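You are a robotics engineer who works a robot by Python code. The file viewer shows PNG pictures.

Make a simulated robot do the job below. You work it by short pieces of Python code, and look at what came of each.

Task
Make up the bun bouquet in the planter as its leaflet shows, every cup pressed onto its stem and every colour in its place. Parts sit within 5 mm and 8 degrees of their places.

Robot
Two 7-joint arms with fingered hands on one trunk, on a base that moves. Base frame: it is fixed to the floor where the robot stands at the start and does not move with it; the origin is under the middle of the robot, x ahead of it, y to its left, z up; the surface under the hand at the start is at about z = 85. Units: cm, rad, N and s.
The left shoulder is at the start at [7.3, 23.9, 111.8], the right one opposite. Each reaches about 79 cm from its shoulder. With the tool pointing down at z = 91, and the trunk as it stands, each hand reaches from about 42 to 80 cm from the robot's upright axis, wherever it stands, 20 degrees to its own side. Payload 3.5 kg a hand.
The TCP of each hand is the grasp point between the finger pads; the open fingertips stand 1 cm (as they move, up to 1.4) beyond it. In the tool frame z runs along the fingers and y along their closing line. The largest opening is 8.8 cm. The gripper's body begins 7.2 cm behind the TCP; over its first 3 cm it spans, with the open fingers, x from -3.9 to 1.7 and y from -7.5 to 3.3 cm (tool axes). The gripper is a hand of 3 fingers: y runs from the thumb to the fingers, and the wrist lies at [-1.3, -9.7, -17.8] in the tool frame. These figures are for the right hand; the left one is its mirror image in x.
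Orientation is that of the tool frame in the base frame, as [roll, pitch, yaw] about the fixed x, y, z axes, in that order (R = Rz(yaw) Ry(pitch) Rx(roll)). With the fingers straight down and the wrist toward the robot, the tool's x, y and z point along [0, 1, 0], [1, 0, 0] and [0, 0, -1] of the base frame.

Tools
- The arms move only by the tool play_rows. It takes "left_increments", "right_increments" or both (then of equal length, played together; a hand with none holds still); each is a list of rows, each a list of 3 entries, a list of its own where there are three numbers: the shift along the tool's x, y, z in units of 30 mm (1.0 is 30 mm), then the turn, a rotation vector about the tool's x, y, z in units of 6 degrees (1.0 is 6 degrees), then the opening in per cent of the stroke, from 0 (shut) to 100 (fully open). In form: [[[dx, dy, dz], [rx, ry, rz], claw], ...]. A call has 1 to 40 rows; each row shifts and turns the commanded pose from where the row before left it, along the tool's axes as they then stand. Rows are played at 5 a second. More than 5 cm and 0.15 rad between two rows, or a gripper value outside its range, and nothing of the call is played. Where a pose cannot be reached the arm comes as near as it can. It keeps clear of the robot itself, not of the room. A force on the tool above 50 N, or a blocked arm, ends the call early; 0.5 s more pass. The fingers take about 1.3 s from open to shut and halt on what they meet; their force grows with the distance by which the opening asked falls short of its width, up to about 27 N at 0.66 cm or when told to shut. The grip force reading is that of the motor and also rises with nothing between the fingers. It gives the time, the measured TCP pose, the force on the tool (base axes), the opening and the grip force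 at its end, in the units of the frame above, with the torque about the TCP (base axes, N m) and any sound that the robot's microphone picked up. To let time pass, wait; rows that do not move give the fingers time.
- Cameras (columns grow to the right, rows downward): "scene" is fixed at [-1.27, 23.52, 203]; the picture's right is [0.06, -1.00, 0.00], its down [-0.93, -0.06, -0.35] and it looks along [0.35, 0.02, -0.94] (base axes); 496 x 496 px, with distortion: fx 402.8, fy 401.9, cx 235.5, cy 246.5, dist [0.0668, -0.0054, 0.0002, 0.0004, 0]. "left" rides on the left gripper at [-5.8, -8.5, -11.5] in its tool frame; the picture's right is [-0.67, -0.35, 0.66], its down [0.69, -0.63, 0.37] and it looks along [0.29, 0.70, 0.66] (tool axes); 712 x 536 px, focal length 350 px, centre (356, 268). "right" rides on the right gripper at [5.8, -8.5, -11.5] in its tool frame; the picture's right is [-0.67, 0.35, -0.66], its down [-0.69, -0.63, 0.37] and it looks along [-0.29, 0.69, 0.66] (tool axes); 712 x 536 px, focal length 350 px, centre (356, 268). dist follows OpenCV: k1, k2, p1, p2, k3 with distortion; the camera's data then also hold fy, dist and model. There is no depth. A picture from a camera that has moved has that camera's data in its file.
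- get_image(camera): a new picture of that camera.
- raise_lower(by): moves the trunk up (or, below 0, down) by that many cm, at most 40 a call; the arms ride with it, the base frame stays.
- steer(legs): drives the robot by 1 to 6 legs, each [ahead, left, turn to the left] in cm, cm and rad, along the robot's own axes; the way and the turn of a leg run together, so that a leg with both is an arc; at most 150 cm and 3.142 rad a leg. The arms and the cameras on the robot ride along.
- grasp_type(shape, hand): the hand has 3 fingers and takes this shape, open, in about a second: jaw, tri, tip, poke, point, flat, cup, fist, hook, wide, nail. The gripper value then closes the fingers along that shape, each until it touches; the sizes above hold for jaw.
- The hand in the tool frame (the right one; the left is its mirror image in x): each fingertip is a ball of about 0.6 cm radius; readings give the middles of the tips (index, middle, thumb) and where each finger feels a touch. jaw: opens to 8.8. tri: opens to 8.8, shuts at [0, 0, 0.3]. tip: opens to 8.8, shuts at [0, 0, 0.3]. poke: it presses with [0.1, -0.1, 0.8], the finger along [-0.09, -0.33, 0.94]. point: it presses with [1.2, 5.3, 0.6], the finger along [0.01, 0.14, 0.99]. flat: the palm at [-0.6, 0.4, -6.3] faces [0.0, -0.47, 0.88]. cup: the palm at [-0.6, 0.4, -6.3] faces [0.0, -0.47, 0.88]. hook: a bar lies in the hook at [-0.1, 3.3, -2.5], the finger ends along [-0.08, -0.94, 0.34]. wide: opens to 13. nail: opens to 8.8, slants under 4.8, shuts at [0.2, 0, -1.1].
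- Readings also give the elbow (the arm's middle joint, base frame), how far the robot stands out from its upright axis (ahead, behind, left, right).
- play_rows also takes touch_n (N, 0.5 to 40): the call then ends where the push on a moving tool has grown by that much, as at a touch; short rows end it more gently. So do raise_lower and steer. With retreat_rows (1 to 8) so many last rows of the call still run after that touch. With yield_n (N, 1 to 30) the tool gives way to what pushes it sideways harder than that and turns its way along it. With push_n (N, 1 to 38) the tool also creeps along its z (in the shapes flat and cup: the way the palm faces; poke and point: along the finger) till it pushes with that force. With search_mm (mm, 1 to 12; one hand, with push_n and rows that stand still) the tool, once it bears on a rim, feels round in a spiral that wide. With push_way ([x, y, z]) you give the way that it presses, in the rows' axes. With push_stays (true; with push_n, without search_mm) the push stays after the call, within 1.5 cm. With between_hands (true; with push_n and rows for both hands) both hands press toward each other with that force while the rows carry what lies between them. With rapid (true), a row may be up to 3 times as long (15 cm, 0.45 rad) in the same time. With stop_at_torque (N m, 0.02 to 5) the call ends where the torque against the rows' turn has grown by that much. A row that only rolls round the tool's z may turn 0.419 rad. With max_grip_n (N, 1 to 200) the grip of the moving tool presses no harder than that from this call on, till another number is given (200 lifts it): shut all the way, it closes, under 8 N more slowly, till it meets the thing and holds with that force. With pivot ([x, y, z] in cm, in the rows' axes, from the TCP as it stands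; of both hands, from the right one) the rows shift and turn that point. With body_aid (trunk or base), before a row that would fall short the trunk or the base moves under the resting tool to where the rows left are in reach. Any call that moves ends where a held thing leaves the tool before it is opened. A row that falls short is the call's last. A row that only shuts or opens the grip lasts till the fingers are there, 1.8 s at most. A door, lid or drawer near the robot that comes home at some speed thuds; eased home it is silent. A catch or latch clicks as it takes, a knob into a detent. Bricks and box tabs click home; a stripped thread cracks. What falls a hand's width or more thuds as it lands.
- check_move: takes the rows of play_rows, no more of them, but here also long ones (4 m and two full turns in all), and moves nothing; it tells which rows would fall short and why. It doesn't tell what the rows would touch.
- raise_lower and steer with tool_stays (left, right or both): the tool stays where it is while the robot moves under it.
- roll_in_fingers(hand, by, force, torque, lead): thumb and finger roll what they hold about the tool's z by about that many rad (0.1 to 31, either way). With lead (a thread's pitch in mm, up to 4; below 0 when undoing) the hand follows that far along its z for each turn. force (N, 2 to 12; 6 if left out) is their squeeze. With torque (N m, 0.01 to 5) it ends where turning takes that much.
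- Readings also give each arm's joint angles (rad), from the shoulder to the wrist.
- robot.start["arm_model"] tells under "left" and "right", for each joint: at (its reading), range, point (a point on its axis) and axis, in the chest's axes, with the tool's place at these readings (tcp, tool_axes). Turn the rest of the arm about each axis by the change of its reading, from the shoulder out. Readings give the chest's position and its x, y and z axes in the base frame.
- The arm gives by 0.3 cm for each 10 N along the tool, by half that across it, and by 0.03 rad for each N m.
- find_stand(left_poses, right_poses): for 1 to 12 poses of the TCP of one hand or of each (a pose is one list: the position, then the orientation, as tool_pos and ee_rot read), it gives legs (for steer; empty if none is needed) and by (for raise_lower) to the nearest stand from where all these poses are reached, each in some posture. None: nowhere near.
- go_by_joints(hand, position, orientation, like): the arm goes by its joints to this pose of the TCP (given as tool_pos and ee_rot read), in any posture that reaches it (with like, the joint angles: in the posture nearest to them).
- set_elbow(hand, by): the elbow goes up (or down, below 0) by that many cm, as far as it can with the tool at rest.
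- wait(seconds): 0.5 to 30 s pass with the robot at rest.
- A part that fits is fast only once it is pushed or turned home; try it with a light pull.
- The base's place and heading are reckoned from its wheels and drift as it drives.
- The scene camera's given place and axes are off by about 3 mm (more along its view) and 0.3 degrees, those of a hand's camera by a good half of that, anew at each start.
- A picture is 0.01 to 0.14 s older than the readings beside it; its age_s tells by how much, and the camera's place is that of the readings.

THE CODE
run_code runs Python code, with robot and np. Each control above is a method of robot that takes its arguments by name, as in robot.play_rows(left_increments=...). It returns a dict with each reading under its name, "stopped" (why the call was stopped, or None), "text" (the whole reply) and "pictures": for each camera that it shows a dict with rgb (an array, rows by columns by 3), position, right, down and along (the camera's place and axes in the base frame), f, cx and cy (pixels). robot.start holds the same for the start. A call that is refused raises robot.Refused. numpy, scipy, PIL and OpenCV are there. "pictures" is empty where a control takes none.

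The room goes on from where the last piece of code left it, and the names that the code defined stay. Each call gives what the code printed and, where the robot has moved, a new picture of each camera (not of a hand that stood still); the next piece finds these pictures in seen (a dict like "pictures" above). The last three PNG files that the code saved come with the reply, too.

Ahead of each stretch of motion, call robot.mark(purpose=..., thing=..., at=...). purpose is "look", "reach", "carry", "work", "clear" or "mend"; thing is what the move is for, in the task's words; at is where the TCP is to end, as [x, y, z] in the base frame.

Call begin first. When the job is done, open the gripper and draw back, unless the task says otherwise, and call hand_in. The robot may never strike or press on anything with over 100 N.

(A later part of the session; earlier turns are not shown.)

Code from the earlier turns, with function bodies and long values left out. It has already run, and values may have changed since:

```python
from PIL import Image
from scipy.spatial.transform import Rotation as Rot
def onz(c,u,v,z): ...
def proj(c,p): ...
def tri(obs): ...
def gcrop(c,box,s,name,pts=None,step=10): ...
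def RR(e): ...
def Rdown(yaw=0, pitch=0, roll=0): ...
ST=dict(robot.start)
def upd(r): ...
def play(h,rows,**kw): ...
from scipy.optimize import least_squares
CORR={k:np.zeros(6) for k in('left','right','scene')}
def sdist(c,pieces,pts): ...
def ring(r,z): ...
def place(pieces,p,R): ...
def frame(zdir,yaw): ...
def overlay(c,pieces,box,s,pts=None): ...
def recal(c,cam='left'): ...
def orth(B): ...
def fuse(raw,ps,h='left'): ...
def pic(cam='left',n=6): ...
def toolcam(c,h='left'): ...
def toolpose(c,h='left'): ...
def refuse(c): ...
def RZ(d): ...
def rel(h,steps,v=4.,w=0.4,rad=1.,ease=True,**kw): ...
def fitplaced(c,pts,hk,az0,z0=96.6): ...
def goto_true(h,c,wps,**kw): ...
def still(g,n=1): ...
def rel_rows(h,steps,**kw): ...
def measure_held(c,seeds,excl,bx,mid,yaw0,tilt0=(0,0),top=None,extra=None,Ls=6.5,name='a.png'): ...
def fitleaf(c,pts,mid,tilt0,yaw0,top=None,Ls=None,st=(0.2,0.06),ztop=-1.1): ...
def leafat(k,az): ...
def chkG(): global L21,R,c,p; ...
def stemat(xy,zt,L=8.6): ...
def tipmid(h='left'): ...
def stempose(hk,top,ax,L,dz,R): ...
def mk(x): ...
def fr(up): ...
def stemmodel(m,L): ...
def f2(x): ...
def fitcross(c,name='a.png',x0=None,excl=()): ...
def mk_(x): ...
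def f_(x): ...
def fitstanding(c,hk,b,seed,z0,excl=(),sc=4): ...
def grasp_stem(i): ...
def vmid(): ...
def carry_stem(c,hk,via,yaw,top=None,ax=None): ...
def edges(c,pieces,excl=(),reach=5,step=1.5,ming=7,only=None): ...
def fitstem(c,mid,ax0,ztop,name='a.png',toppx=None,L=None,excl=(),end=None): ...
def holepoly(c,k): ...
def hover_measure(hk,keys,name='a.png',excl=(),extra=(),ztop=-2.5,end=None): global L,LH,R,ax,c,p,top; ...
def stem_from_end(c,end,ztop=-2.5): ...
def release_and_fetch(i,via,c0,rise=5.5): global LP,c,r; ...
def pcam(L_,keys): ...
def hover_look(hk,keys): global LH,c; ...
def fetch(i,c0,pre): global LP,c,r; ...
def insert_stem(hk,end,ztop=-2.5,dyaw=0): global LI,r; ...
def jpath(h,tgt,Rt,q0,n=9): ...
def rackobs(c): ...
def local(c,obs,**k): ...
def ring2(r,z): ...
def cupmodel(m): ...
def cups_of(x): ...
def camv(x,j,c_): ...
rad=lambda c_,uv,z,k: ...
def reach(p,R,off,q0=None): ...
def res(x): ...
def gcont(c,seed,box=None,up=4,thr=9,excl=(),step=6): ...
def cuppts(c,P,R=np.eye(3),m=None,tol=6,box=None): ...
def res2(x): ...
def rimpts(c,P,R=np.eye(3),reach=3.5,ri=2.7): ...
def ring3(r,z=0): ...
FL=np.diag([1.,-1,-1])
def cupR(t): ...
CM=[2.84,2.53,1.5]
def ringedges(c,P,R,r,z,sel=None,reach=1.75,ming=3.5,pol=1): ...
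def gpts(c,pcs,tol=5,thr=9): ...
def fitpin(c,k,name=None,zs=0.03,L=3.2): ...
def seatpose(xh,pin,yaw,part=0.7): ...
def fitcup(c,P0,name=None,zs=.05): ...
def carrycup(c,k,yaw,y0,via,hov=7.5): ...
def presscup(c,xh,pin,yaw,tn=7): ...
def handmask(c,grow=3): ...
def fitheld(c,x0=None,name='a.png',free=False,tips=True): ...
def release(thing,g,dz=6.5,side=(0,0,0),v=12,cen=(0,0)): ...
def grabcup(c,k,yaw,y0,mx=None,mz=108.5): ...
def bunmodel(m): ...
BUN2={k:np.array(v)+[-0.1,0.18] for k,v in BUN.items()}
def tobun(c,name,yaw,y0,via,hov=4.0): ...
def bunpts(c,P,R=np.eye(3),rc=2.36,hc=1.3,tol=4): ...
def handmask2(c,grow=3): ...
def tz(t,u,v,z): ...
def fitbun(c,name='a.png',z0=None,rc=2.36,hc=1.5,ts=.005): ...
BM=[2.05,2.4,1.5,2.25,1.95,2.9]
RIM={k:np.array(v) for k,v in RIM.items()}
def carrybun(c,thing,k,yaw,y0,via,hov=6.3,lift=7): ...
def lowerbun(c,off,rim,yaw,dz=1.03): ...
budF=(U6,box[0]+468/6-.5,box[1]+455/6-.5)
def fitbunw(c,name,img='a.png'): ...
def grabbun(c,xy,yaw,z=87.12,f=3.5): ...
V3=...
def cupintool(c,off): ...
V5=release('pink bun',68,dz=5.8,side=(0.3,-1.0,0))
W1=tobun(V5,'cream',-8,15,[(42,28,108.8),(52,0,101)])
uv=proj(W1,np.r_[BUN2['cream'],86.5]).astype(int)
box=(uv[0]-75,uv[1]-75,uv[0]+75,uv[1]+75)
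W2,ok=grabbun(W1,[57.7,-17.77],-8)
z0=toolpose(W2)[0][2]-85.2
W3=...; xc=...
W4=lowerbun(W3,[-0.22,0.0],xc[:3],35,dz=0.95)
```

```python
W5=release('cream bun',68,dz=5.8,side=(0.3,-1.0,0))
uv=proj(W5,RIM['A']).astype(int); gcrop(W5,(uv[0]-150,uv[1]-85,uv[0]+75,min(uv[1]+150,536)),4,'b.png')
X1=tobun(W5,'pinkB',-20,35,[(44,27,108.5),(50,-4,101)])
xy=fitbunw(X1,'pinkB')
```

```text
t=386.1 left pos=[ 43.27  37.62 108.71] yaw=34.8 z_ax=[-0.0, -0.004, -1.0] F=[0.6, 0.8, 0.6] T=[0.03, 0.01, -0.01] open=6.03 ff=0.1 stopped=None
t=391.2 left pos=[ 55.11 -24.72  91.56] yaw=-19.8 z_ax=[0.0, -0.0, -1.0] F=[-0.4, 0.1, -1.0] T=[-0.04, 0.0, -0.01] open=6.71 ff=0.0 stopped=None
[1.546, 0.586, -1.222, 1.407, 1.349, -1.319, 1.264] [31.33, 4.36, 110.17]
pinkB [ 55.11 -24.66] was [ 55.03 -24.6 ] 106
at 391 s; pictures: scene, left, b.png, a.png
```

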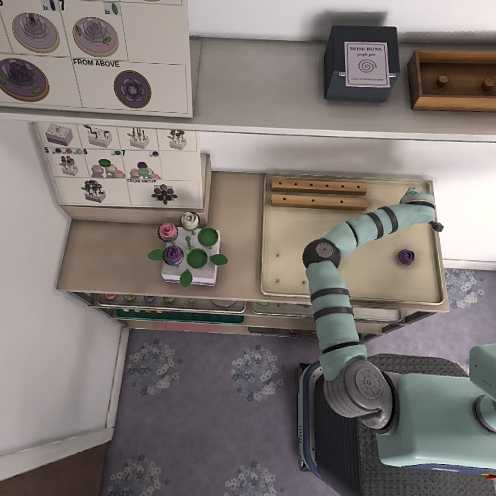

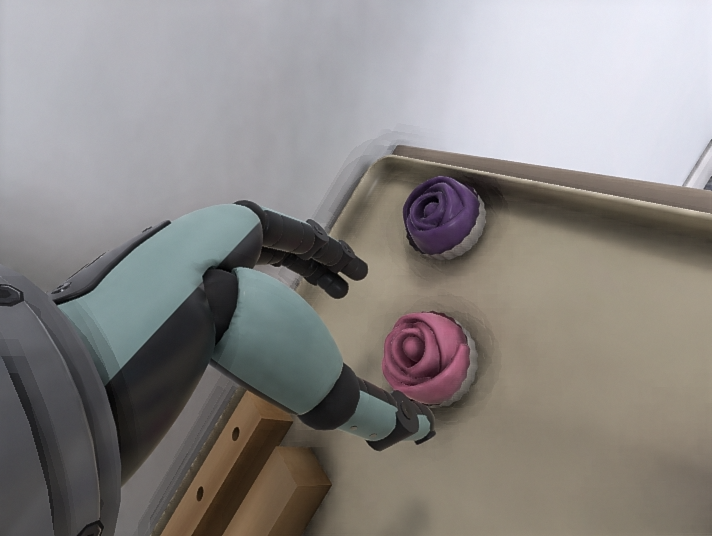

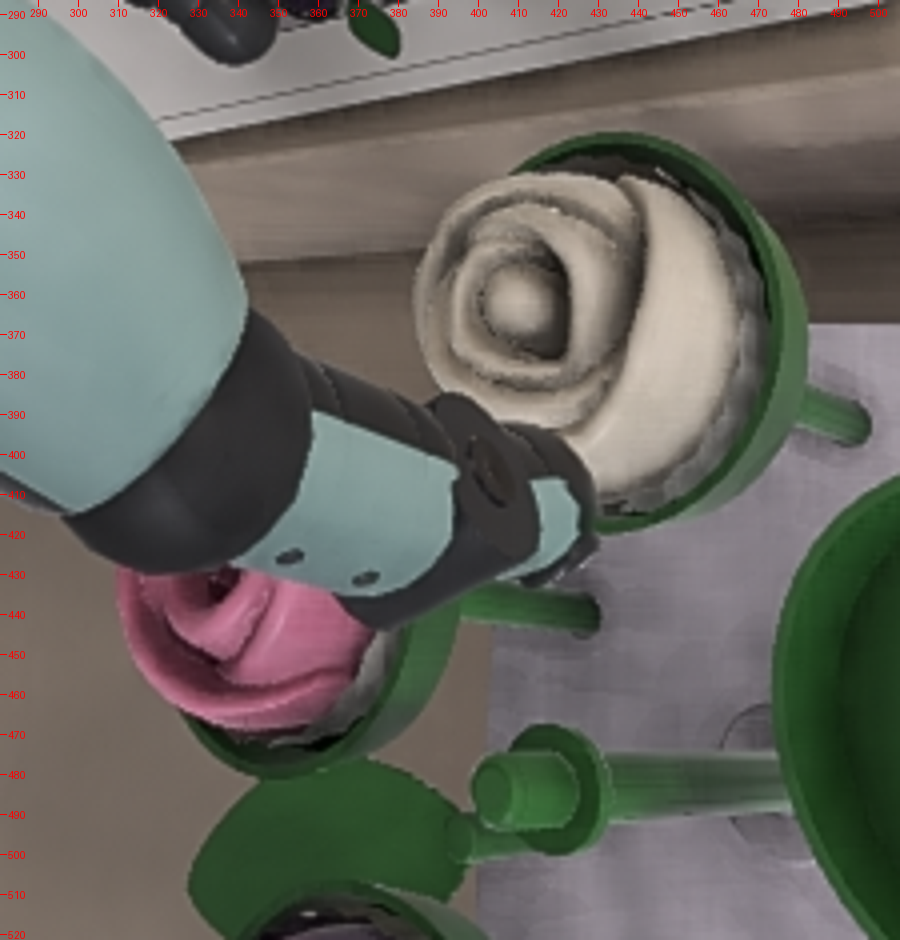

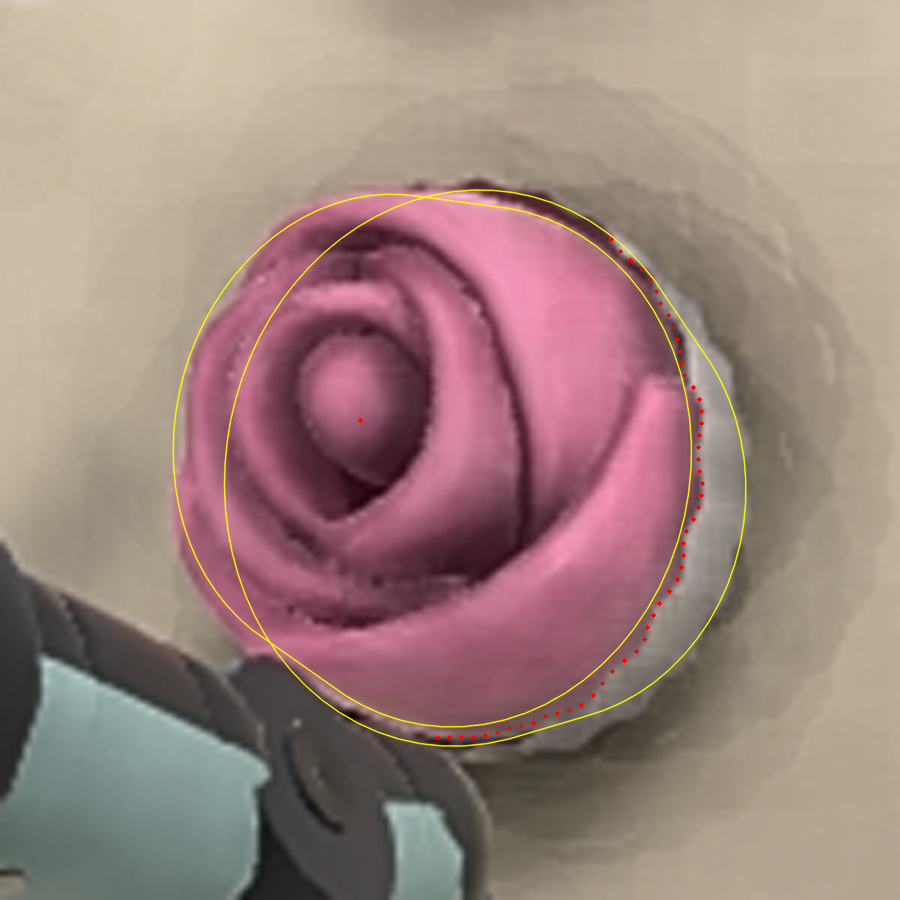

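```python
X2,ok=grabbun(X1,xy+(Rdown(-20)@[-0.12,0,0])[:2],-20)
z0=toolpose(X2)[0][2]-85.2
if ok:
    X3=carrybun(X2,'pink bun','B',5,-20,[(48,-2,102),(40,23,108.2)])
    xb=fitbun(X3,z0=z0); xc=fitcup(X3,RIM['B'],'b.png')
```

```text
t=394.1 left pos=[ 55.12 -24.82  87.05] yaw=-19.8 z_ax=[-0.001, 0.001, -1.0] F=[-0.6, 0.9, 1.0] T=[-0.01, -0.01, -0.01] open=4.61 ff=0.0 stopped=None
[ 55.16 -24.81  87.06] [[-0.65, 2.51, 0.33], [0.71, 2.64, 0.39], [-0.03, -3.25, 0.29]] [[-0.65, 2.28, 0.38], [0.65, 2.29, 0.37], [0.0, -2.55, 0.24]]
sound grip True
t=399.7 left pos=[ 38.89  33.12 108.24] yaw=4.7 z_ax=[-0.004, 0.001, -1.0] F=[-1.2, 0.1, -0.4] T=[-0.01, 0.04, 0.01] open=4.29 ff=3.2 stopped=None
[1.227, 2.049, -1.073, 1.539, 2.293, -1.133, 0.246] [1.14, 27.28, 123.86] [[-0.68, 2.25, 0.37], [0.7, 2.42, 0.34], [0.03, -3.18, 0.33]] [[-0.5, 1.88, 0.44], [0.7, 1.93, 0.27], [-0.02, -2.71, 0.32]]
bun base in tool [ 0.27 -0.38  1.85] tilt [-0.02 -0.04] 87 cost 4.5
cup rim [ 38.52  33.15 101.98] tilt [-0.98 -0.82] n 121 80 cost 17.4
at 400 s; pictures: scene, left, a.png, b.png
```

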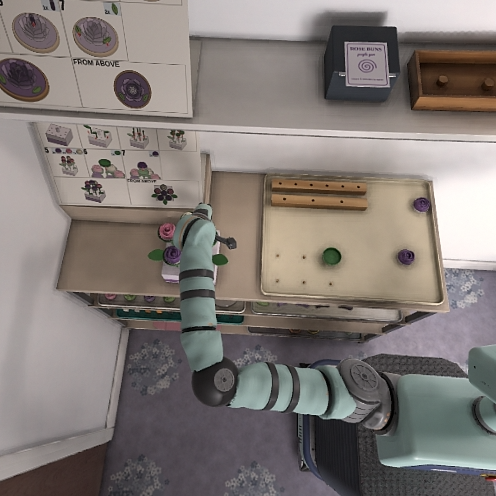

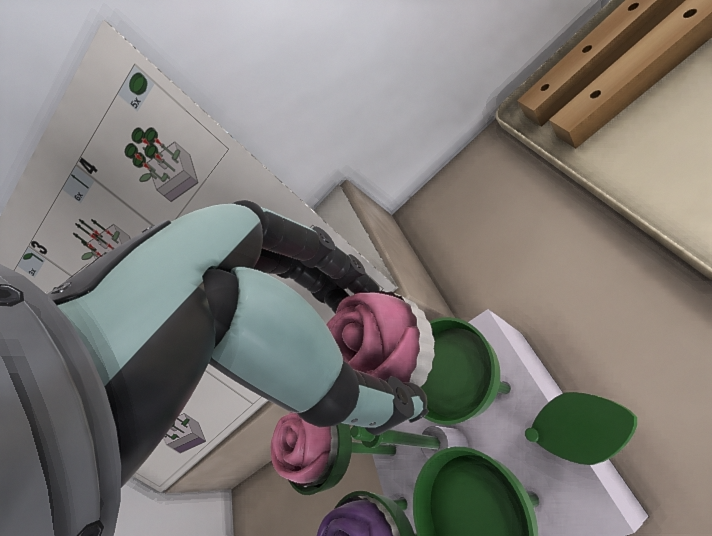

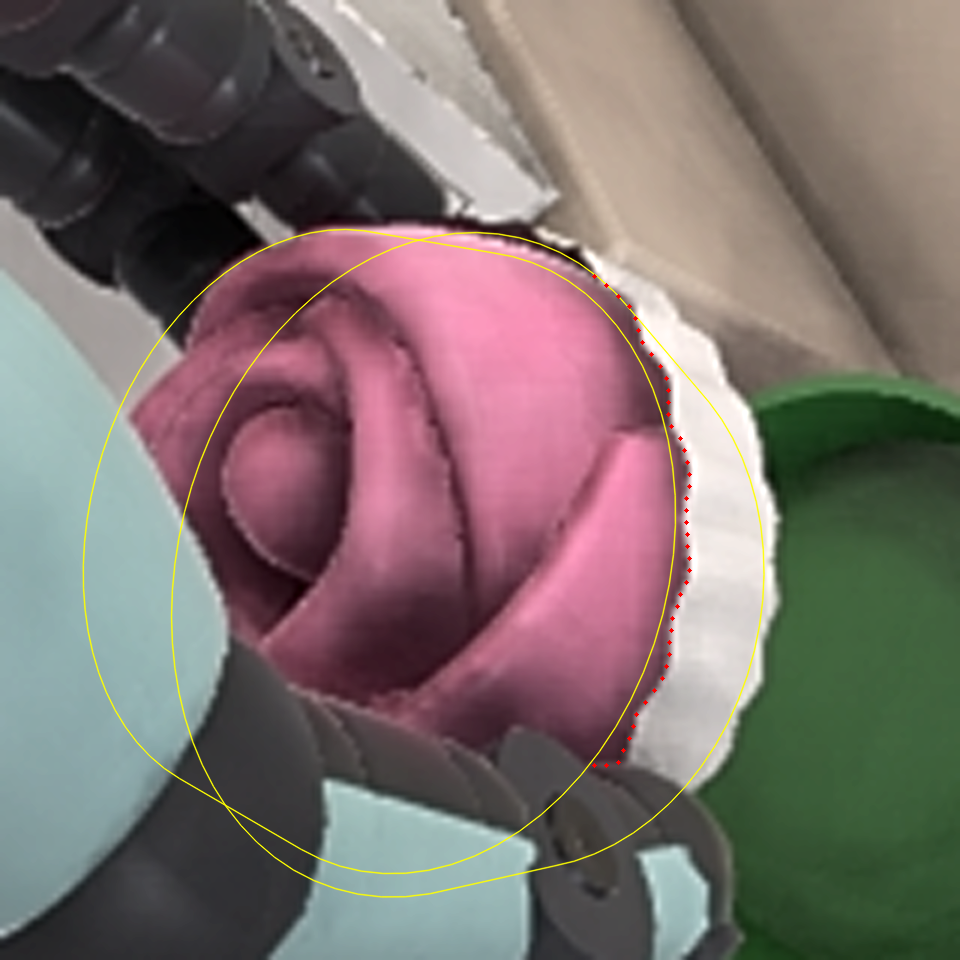

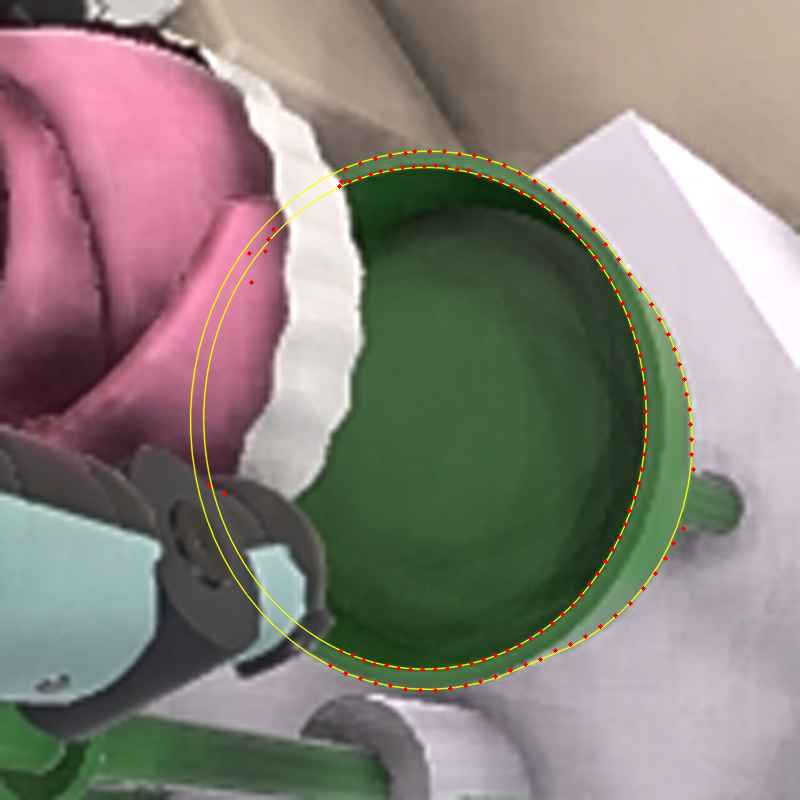

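```python
def grabbun(c,xy,yaw,z=87.12,f=3.5):
    R=Rdown(yaw); tg=np.r_[xy,z]+R@[-0.06,0.18,0]
    r=goto_true('left',c,[(tg+[0,0,2.0],R,74),(tg,R,70,5)],v=7,rad=1,extra=still(0,2),max_grip_n=f)
    if r is None: return None
    if r['left_finger_force']<2: r=play('left',still(0))
    if r.get('heard'): print('HEARD',r['heard'])
    c=pic('left'); F=np.array(r['left_fingertips']);T=np.array(r.get('left_touch',[])); print(toolpose(c)[0],F.tolist(),T.tolist())
    ok=T.shape==(3,3) and (T[:,2]-F[:,2]).mean()<0.15 and r['left_finger_force']>2; print('sound grip',ok); return c,ok
X4=lowerbun(X3,[0.22,-0.36],xc[:3],5,dz=0.98)
ct=cupintool(X4,[0.22,-0.36])
```

```text
t=402.7 left pos=[ 38.72  32.81 102.8 ] yaw=5.2 z_ax=[0.005, -0.001, -1.0] F=[0.7, 0.4, 0.9] T=[0.01, -0.03, 0.02] open=4.07 ff=3.3 stopped=None
HEARD None off target [-0.19 -0.08 -0.09] [[-0.49, 1.94, 0.47], [0.75, 1.98, 0.14], [0.03, -2.64, 0.19]]
cup rim in tool [ 0.39 -0.24  1.2 ] 68
at 403 s; pictures: scene, left, a.png
```

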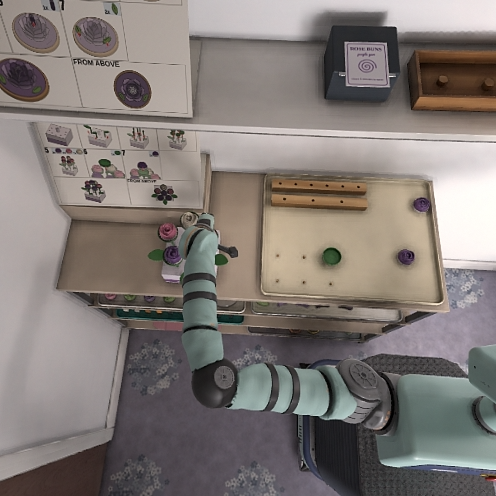

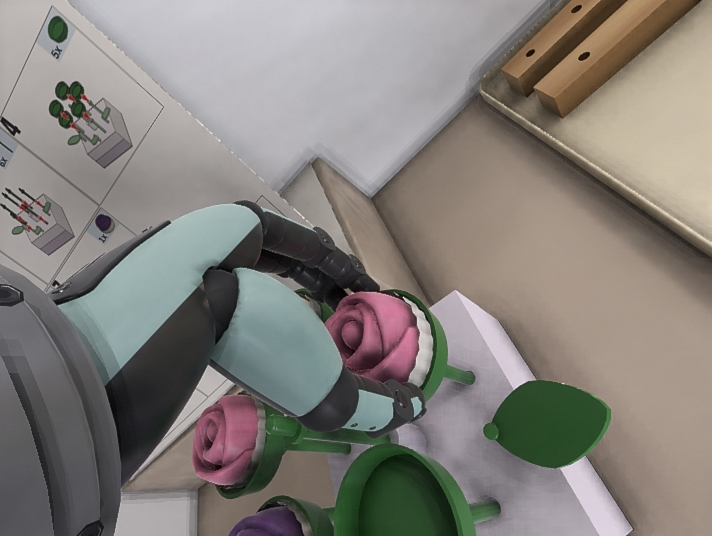

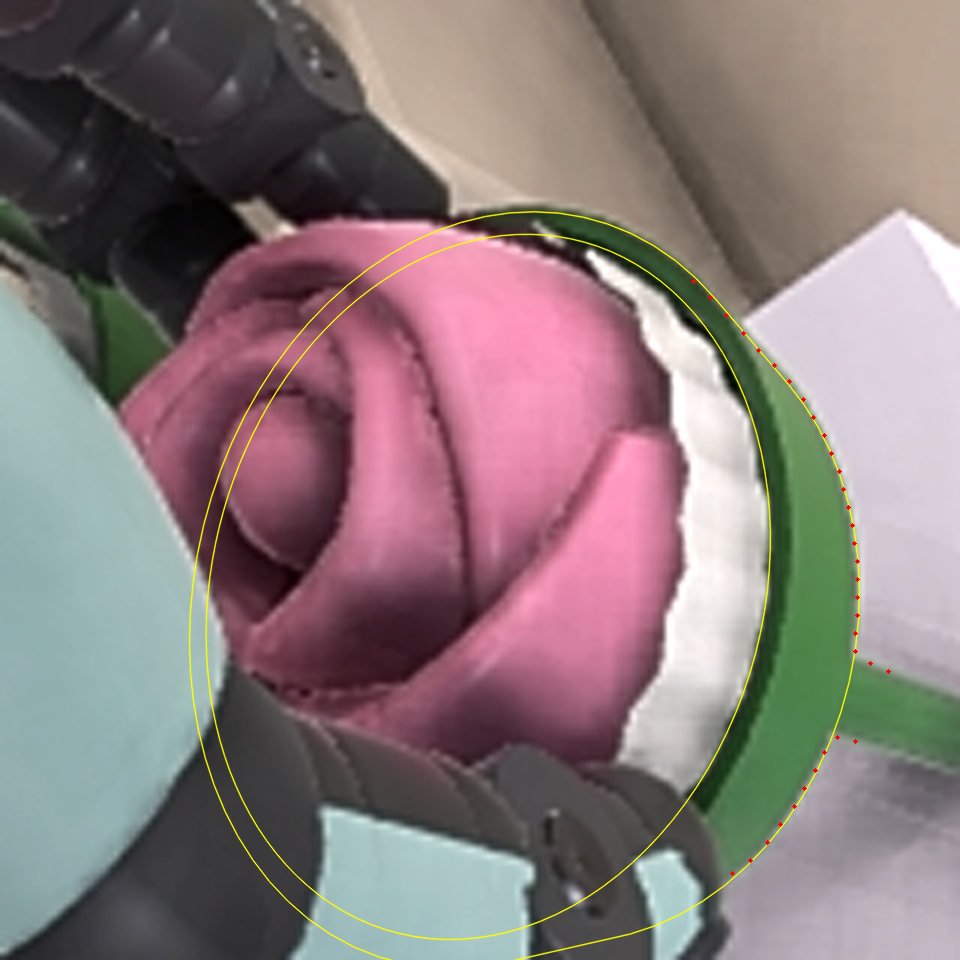

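```python
X5=release('pink bun',69,dz=5.8,side=(0.3,-1.0,0))
uv=proj(X5,RIM['B']).astype(int); gcrop(X5,(uv[0]-170,uv[1]-85,uv[0]+75,min(uv[1]+150,536)),4,'b.png')
Y1=tobun(X5,'purpR',-28,5,[(40,23,108),(42,-8,101)])
xy=fitbunw(Y1,'purpR')
```

```text
t=405.1 left pos=[ 39.2   32.08 108.76] yaw=5.3 z_ax=[0.005, -0.001, -1.0] F=[0.2, -1.1, -0.3] T=[0.03, -0.01, 0.01] open=5.96 ff=0.0 stopped=None
t=409.7 left pos=[ 41.02 -25.78  91.44] yaw=-27.9 z_ax=[-0.005, -0.004, -1.0] F=[0.5, 1.3, 0.4] T=[-0.01, 0.02, 0.02] open=6.52 ff=0.0 stopped=None
[1.492, 0.721, -1.246, 1.998, 1.312, -1.52, 1.621] [29.85, 8.54, 109.92]
purpR [ 41.47 -25.82] was [ 41.41 -25.76] 103
at 410 s; pictures: scene, left, b.png, a.png
```

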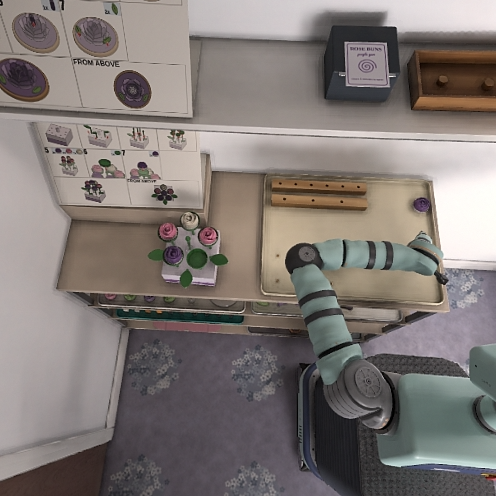

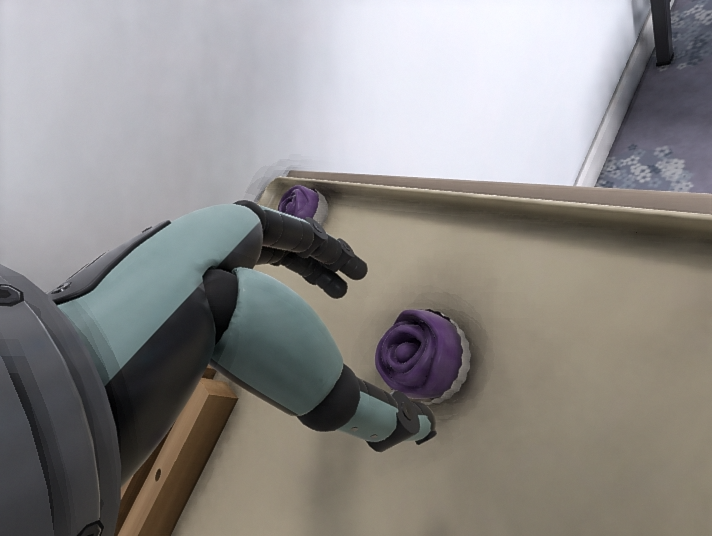

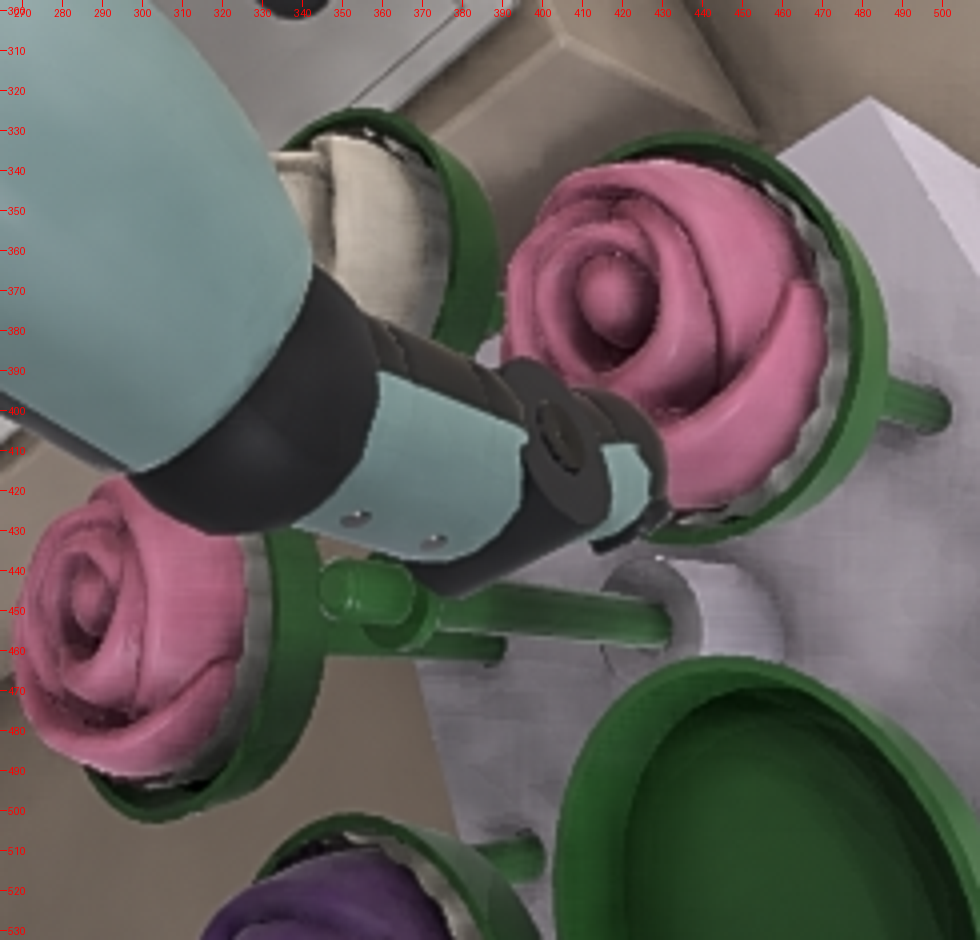

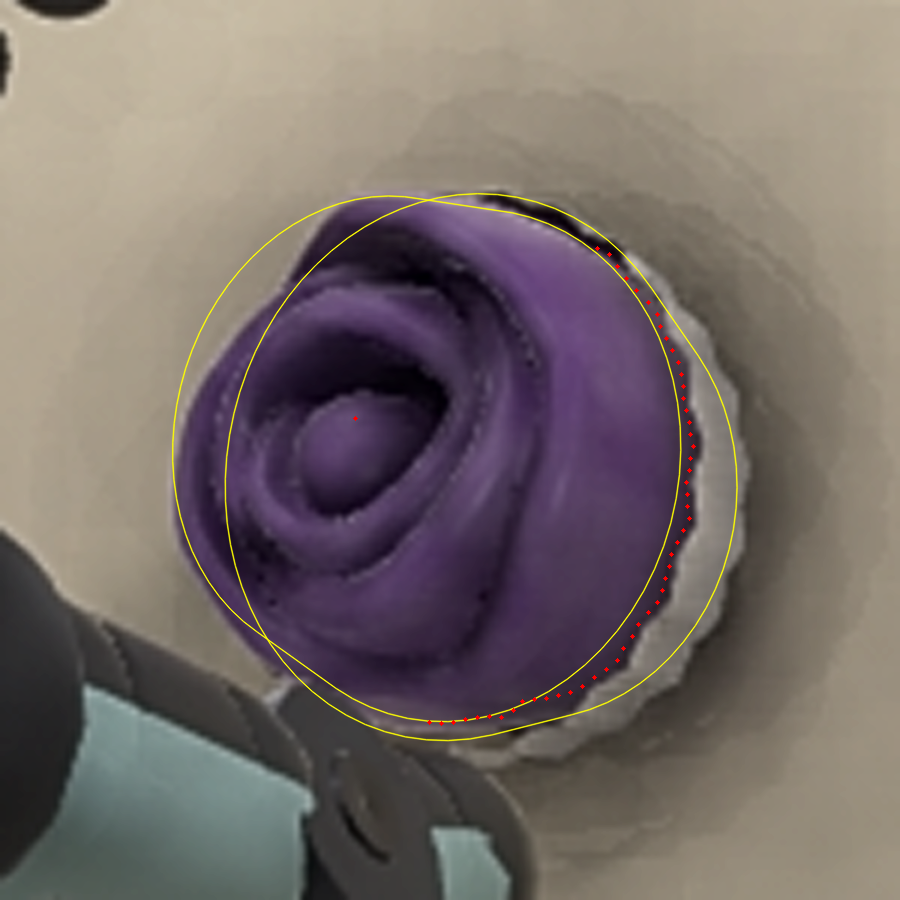

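```python
Y2,ok=grabbun(Y1,[41.38,-25.8],-28)
z0=toolpose(Y2)[0][2]-85.2
if ok:
    Y3=carrybun(Y2,'purple bun','D',8,-28,[(40.5,-3,102),(34,24,108.2)])
    xb=fitbun(Y3,z0=z0); xc=fitcup(Y3,RIM['D'],'b.png')
```

```text
t=412.4 left pos=[ 41.53 -25.93  87.27] yaw=-28.4 z_ax=[-0.001, 0.005, -1.0] F=[-0.1, 0.6, -0.4] T=[0.04, 0.02, 0.02] open=4.32 ff=3.6 stopped=None
[ 41.55 -25.91  87.26] [[-0.73, 2.8, 0.27], [0.7, 2.79, 0.37], [-0.01, -2.81, 0.37]] [[-0.57, 2.28, 0.31], [0.67, 2.45, 0.44], [0.09, -2.36, 0.4]]
sound grip True
t=415.5 left pos=[ 39.8   -1.13 102.43] yaw=-13.1 z_ax=[0.006, -0.004, -1.0] F=[-0.1, 0.0, 0.2] T=[0.01, 0.0, 0.0] open=2.46 ff=0.0 stopped=stopped in row 14 (left hand): the held thing left the tool; the commanded pose is now the measured one
[1.41, 1.583, -0.977, 2.279, 1.716, -1.365, 1.318] [13.76, 26.15, 119.18] [[-0.67, 1.75, 0.34], [0.81, 1.78, 0.41], [0.03, -1.76, 0.33]] [[-0.57, 2.28, 0.31], [0.67, 2.45, 0.44], [0.09, -2.36, 0.4]]
bun base in tool [0.1  0.08 2.06] tilt [-0. -0.] 0 cost 0.0
Traceback (most recent call last):
  File "code155", line 5, in <module>
    xb=fitbun(Y3,z0=z0); xc=fitcup(Y3,RIM['D'],'b.png')
                            ~~~~~~^^^^^^^^^^^^^^^^^^^^^
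  File "code121", line 11, in fitcup
    P,R=x[:3],mk(x); o=cuppts(c,P,R,tol=[8,4,2.5,2][it]); e1=ringedges(c,P,R,CI['ri'],0,reach=[0,4,3,2][it]) if it else np.zeros((0,2))
                       ~~~~~~^^^^^^^^^^^^^^^^^^^^^^^^^^^
  File "code112", line 10, in cuppts
    G=cv2.resize(g[y0:y1,x0:x1],None,fx=up,fy=up,interpolation=cv2.INTER_LINEAR)
cv2.error: OpenCV(4.12.0) /io/opencv/modules/imgproc/src/resize.cpp:4208: error: (-215:Assertion failed) !ssize.empty() in function 'resize'
at 416 s; pictures: scene, left, a.png
```

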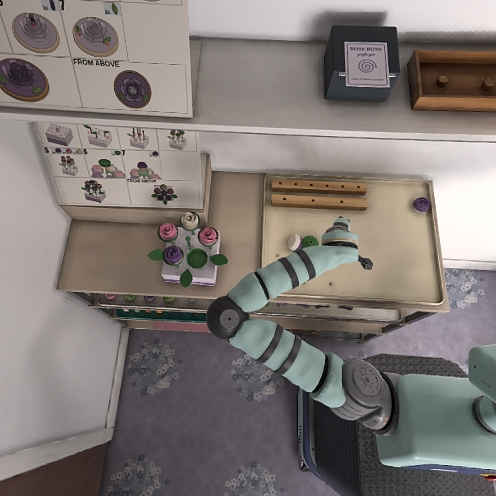

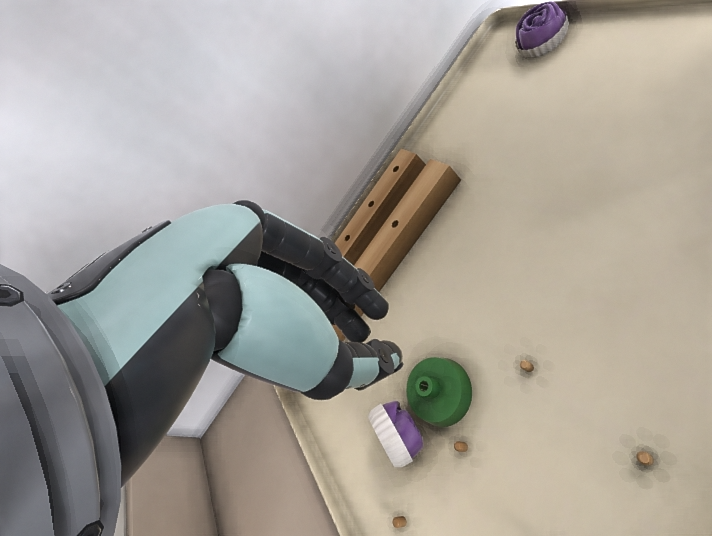

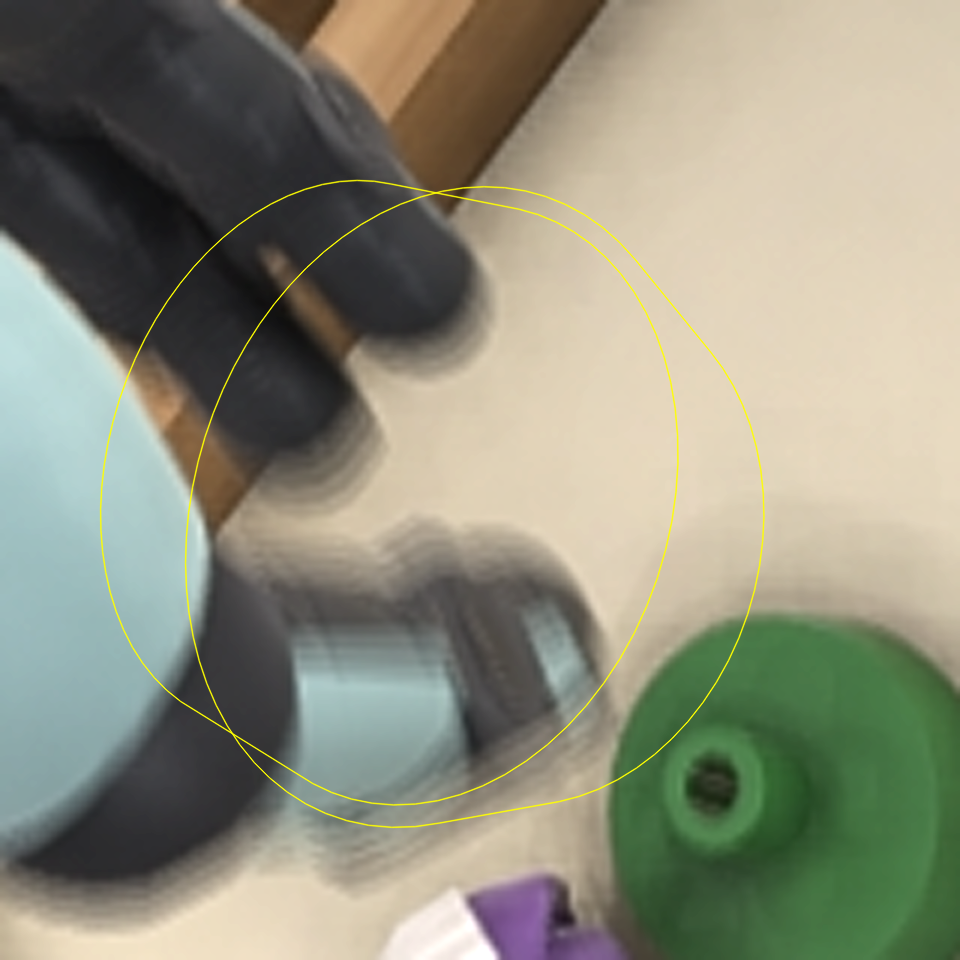

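```python
r=upd(robot.wait(seconds=0.5)); print(r['left_tool_pos'],r['left_opening'],r.get('heard'))
M1=pic('left'); gcrop(M1,(350,335,490,480),7,'a.png')
SM1=pic('scene'); gcrop(SM1,(262,215,352,295),11,'b.png')
Image.fromarray(M1['rgb']).save('c.png')
```

```text
[39.77, -1.09, 102.5] 0.0 None
at 417 s; pictures: scene, left, a.png, b.png, c.png
```

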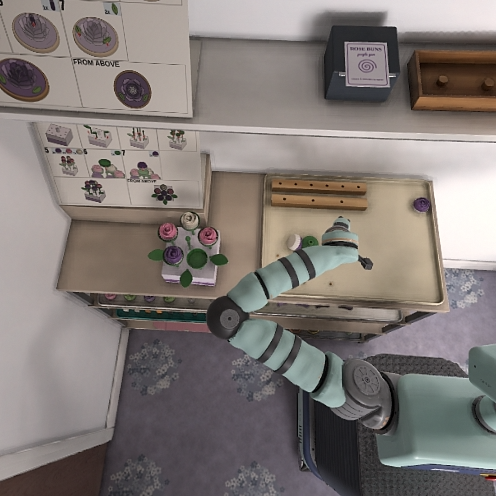

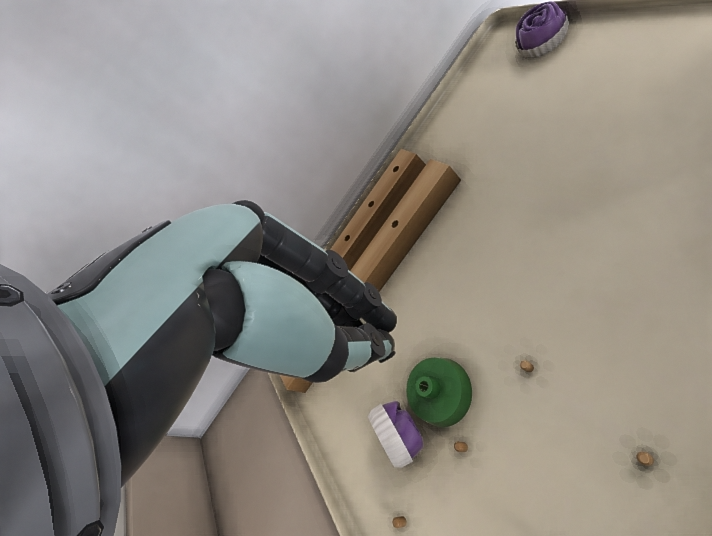

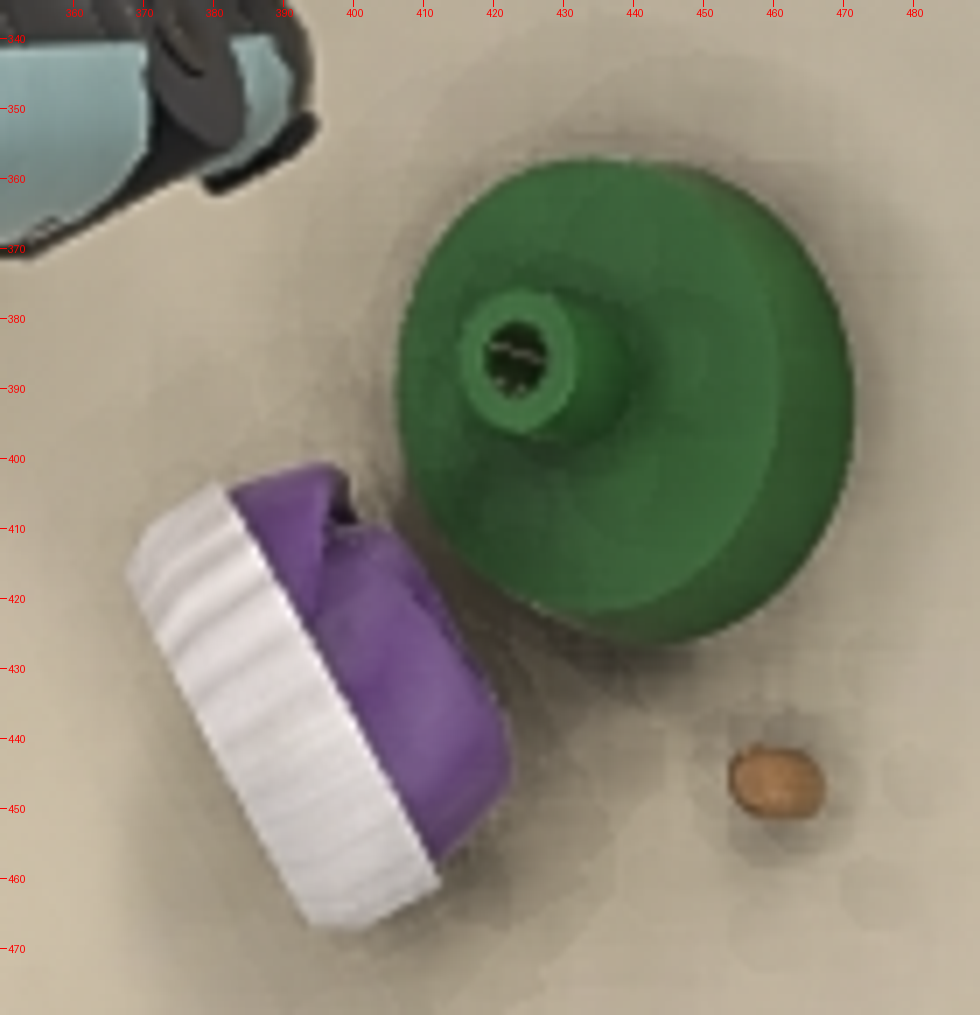

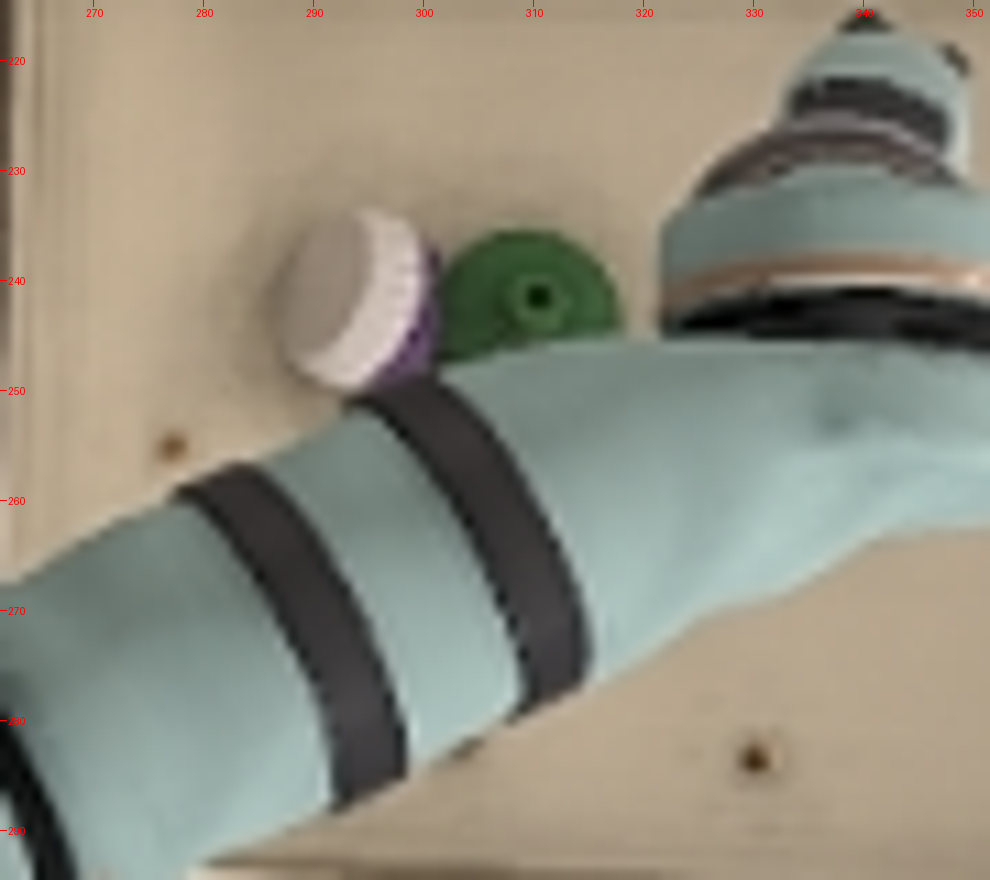

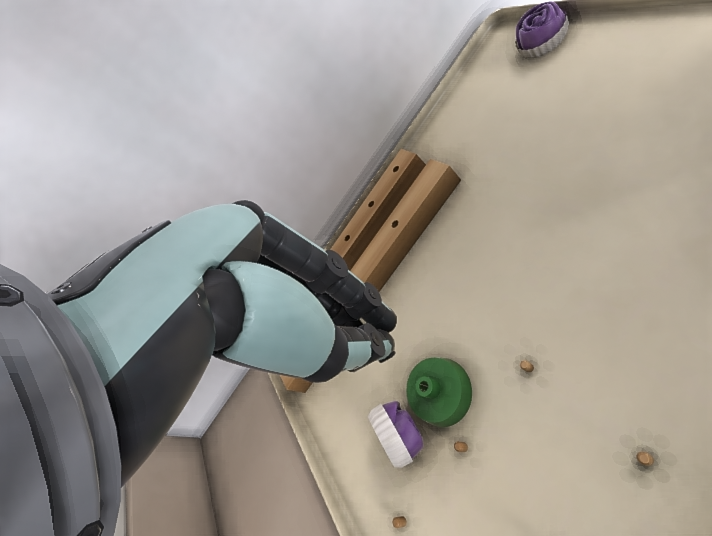

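```python
def axR(az,el):
    a=np.array([np.cos(el)*np.cos(az),np.cos(el)*np.sin(az),np.sin(el)]); return frame(a,az+np.pi/2)
# cup: rim on the tray
q=cuppts(M1,onz(M1,442,393,85.3),FL,tol=12)
s=least_squares(lambda y:np.r_[sdist(M1,place(cupmodel(CM),y[:3],Rot.from_rotvec([y[3],y[4],0]).as_matrix()@FL),q)/.5/np.sqrt(len(q)/30),(y[2]-85.2)/.05,y[3:]/.03],np.r_[onz(M1,442,393,85.3),0,0],loss='soft_l1');cupi=s.x;print('cup',cupi[:3],np.degrees(cupi[3:]),s.cost)
print('hub top',tri([(M1,423.0,385.6),(SM1,310.4,241.4)]),[onz(M1,423,385.6,z) for z in(87.9,88.1)])
hub=onz(M1,423,385.6,88.0);print('hub r',np.linalg.norm(proj(M1,hub+ring(.72,0))-proj(M1,hub),axis=1).max())
cv=lambda P,o,s:np.array(P)/s-.5+o
pc=cv([(222,482),(170,508),(140,540),(126,572),(170,660),(230,770),(280,865),(308,920),(355,930),(400,912),(440,886)],(350,335),7)
pr=cv([(222,484),(270,570),(330,680),(390,790),(440,884)],(350,335),7)
pd=cv([(325,463),(390,530),(440,600),(490,690),(512,750),(505,790),(470,825)],(350,335),7)
sc_=cv([(375,208),(335,222),(295,262),(277,310),(285,355),(315,383),(350,390)],(262,215),11)
sb=cv([(350,218),(372,262),(365,310),(335,348),(300,365),(280,335),(283,285),(315,238)],(262,215),11)
sr=cv([(400,218),(420,262),(415,315),(385,365),(352,390)],(262,215),11)
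def fb(y):
    R=axR(y[3],y[4]); P=y[:3]; rb,rc,hc=y[5:8]; case=place([np.r_[ring3(rb),ring3(rc,hc)]],P,R)
    return np.r_[sdist(M1,case,pc)/.6,sdist(M1,place([ring3(rc,hc)],P,R),pr)/.6,sdist(SM1,place([ring3(rb)],P,R),sb)/.8,sdist(SM1,place([ring3(rc,hc)],P,R),sr)/.8,(y[5:8]-[2.12,2.45,1.5])/.06]
s=least_squares(fb,[44,8.5,88,np.radians(-110),np.radians(-35),2.1,2.42,1.5],loss='soft_l1');bi=s.x;Rb=axR(bi[3],bi[4]);print('bun base',bi[:3],np.degrees(bi[3:5]),bi[5:],s.cost,'axis',Rb[:,2],'low',place([ring3(bi[6],bi[7])],bi[:3],Rb)[0][:,2].min())
pcs=place(bunmodel([*bi[5:8],2.25,1.8,2.9]),bi[:3],Rb)+place(cupmodel(CM)+[ring3(.72,-2.8)],cupi[:3],FL)
Image.fromarray(overlay(M1,pcs,(350,335,490,480),7)).save('a.png');Image.fromarray(overlay(SM1,pcs,(275,220,335,265),16)).save('b.png')
for h in('left','right'): print(h,CORR[h],ST[h+'_joint angles'])
```

```text
cup [44.29  2.95 85.18] [-0.59 -0.2 ] 9.851482131054777
hub top (array([44.06,  2.8 , 88.48]), [0.05, 0.05]) [array([44.32,  2.99, 87.9 ]), array([44.21,  2.93, 88.1 ])]
hub r 9.29795929777124
bun base [43.98  8.63 88.45] [-97.24 -28.99] [2.28 2.56 1.45] 5.406167186464131 axis [-0.11 -0.87 -0.48] low 85.51184084320542
left [ 0.02  0.07 -0.09  0.    0.   -0.  ] [1.41, 1.585, -0.977, 2.281, 1.714, -1.365, 1.319]
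right [ 0.13 -0.15  0.12 -0.    0.    0.  ] [1.911, 1.829, -1.189, 2.211, -1.981, 1.623, -2.745]
at 417 s; pictures: a.png, b.png
```

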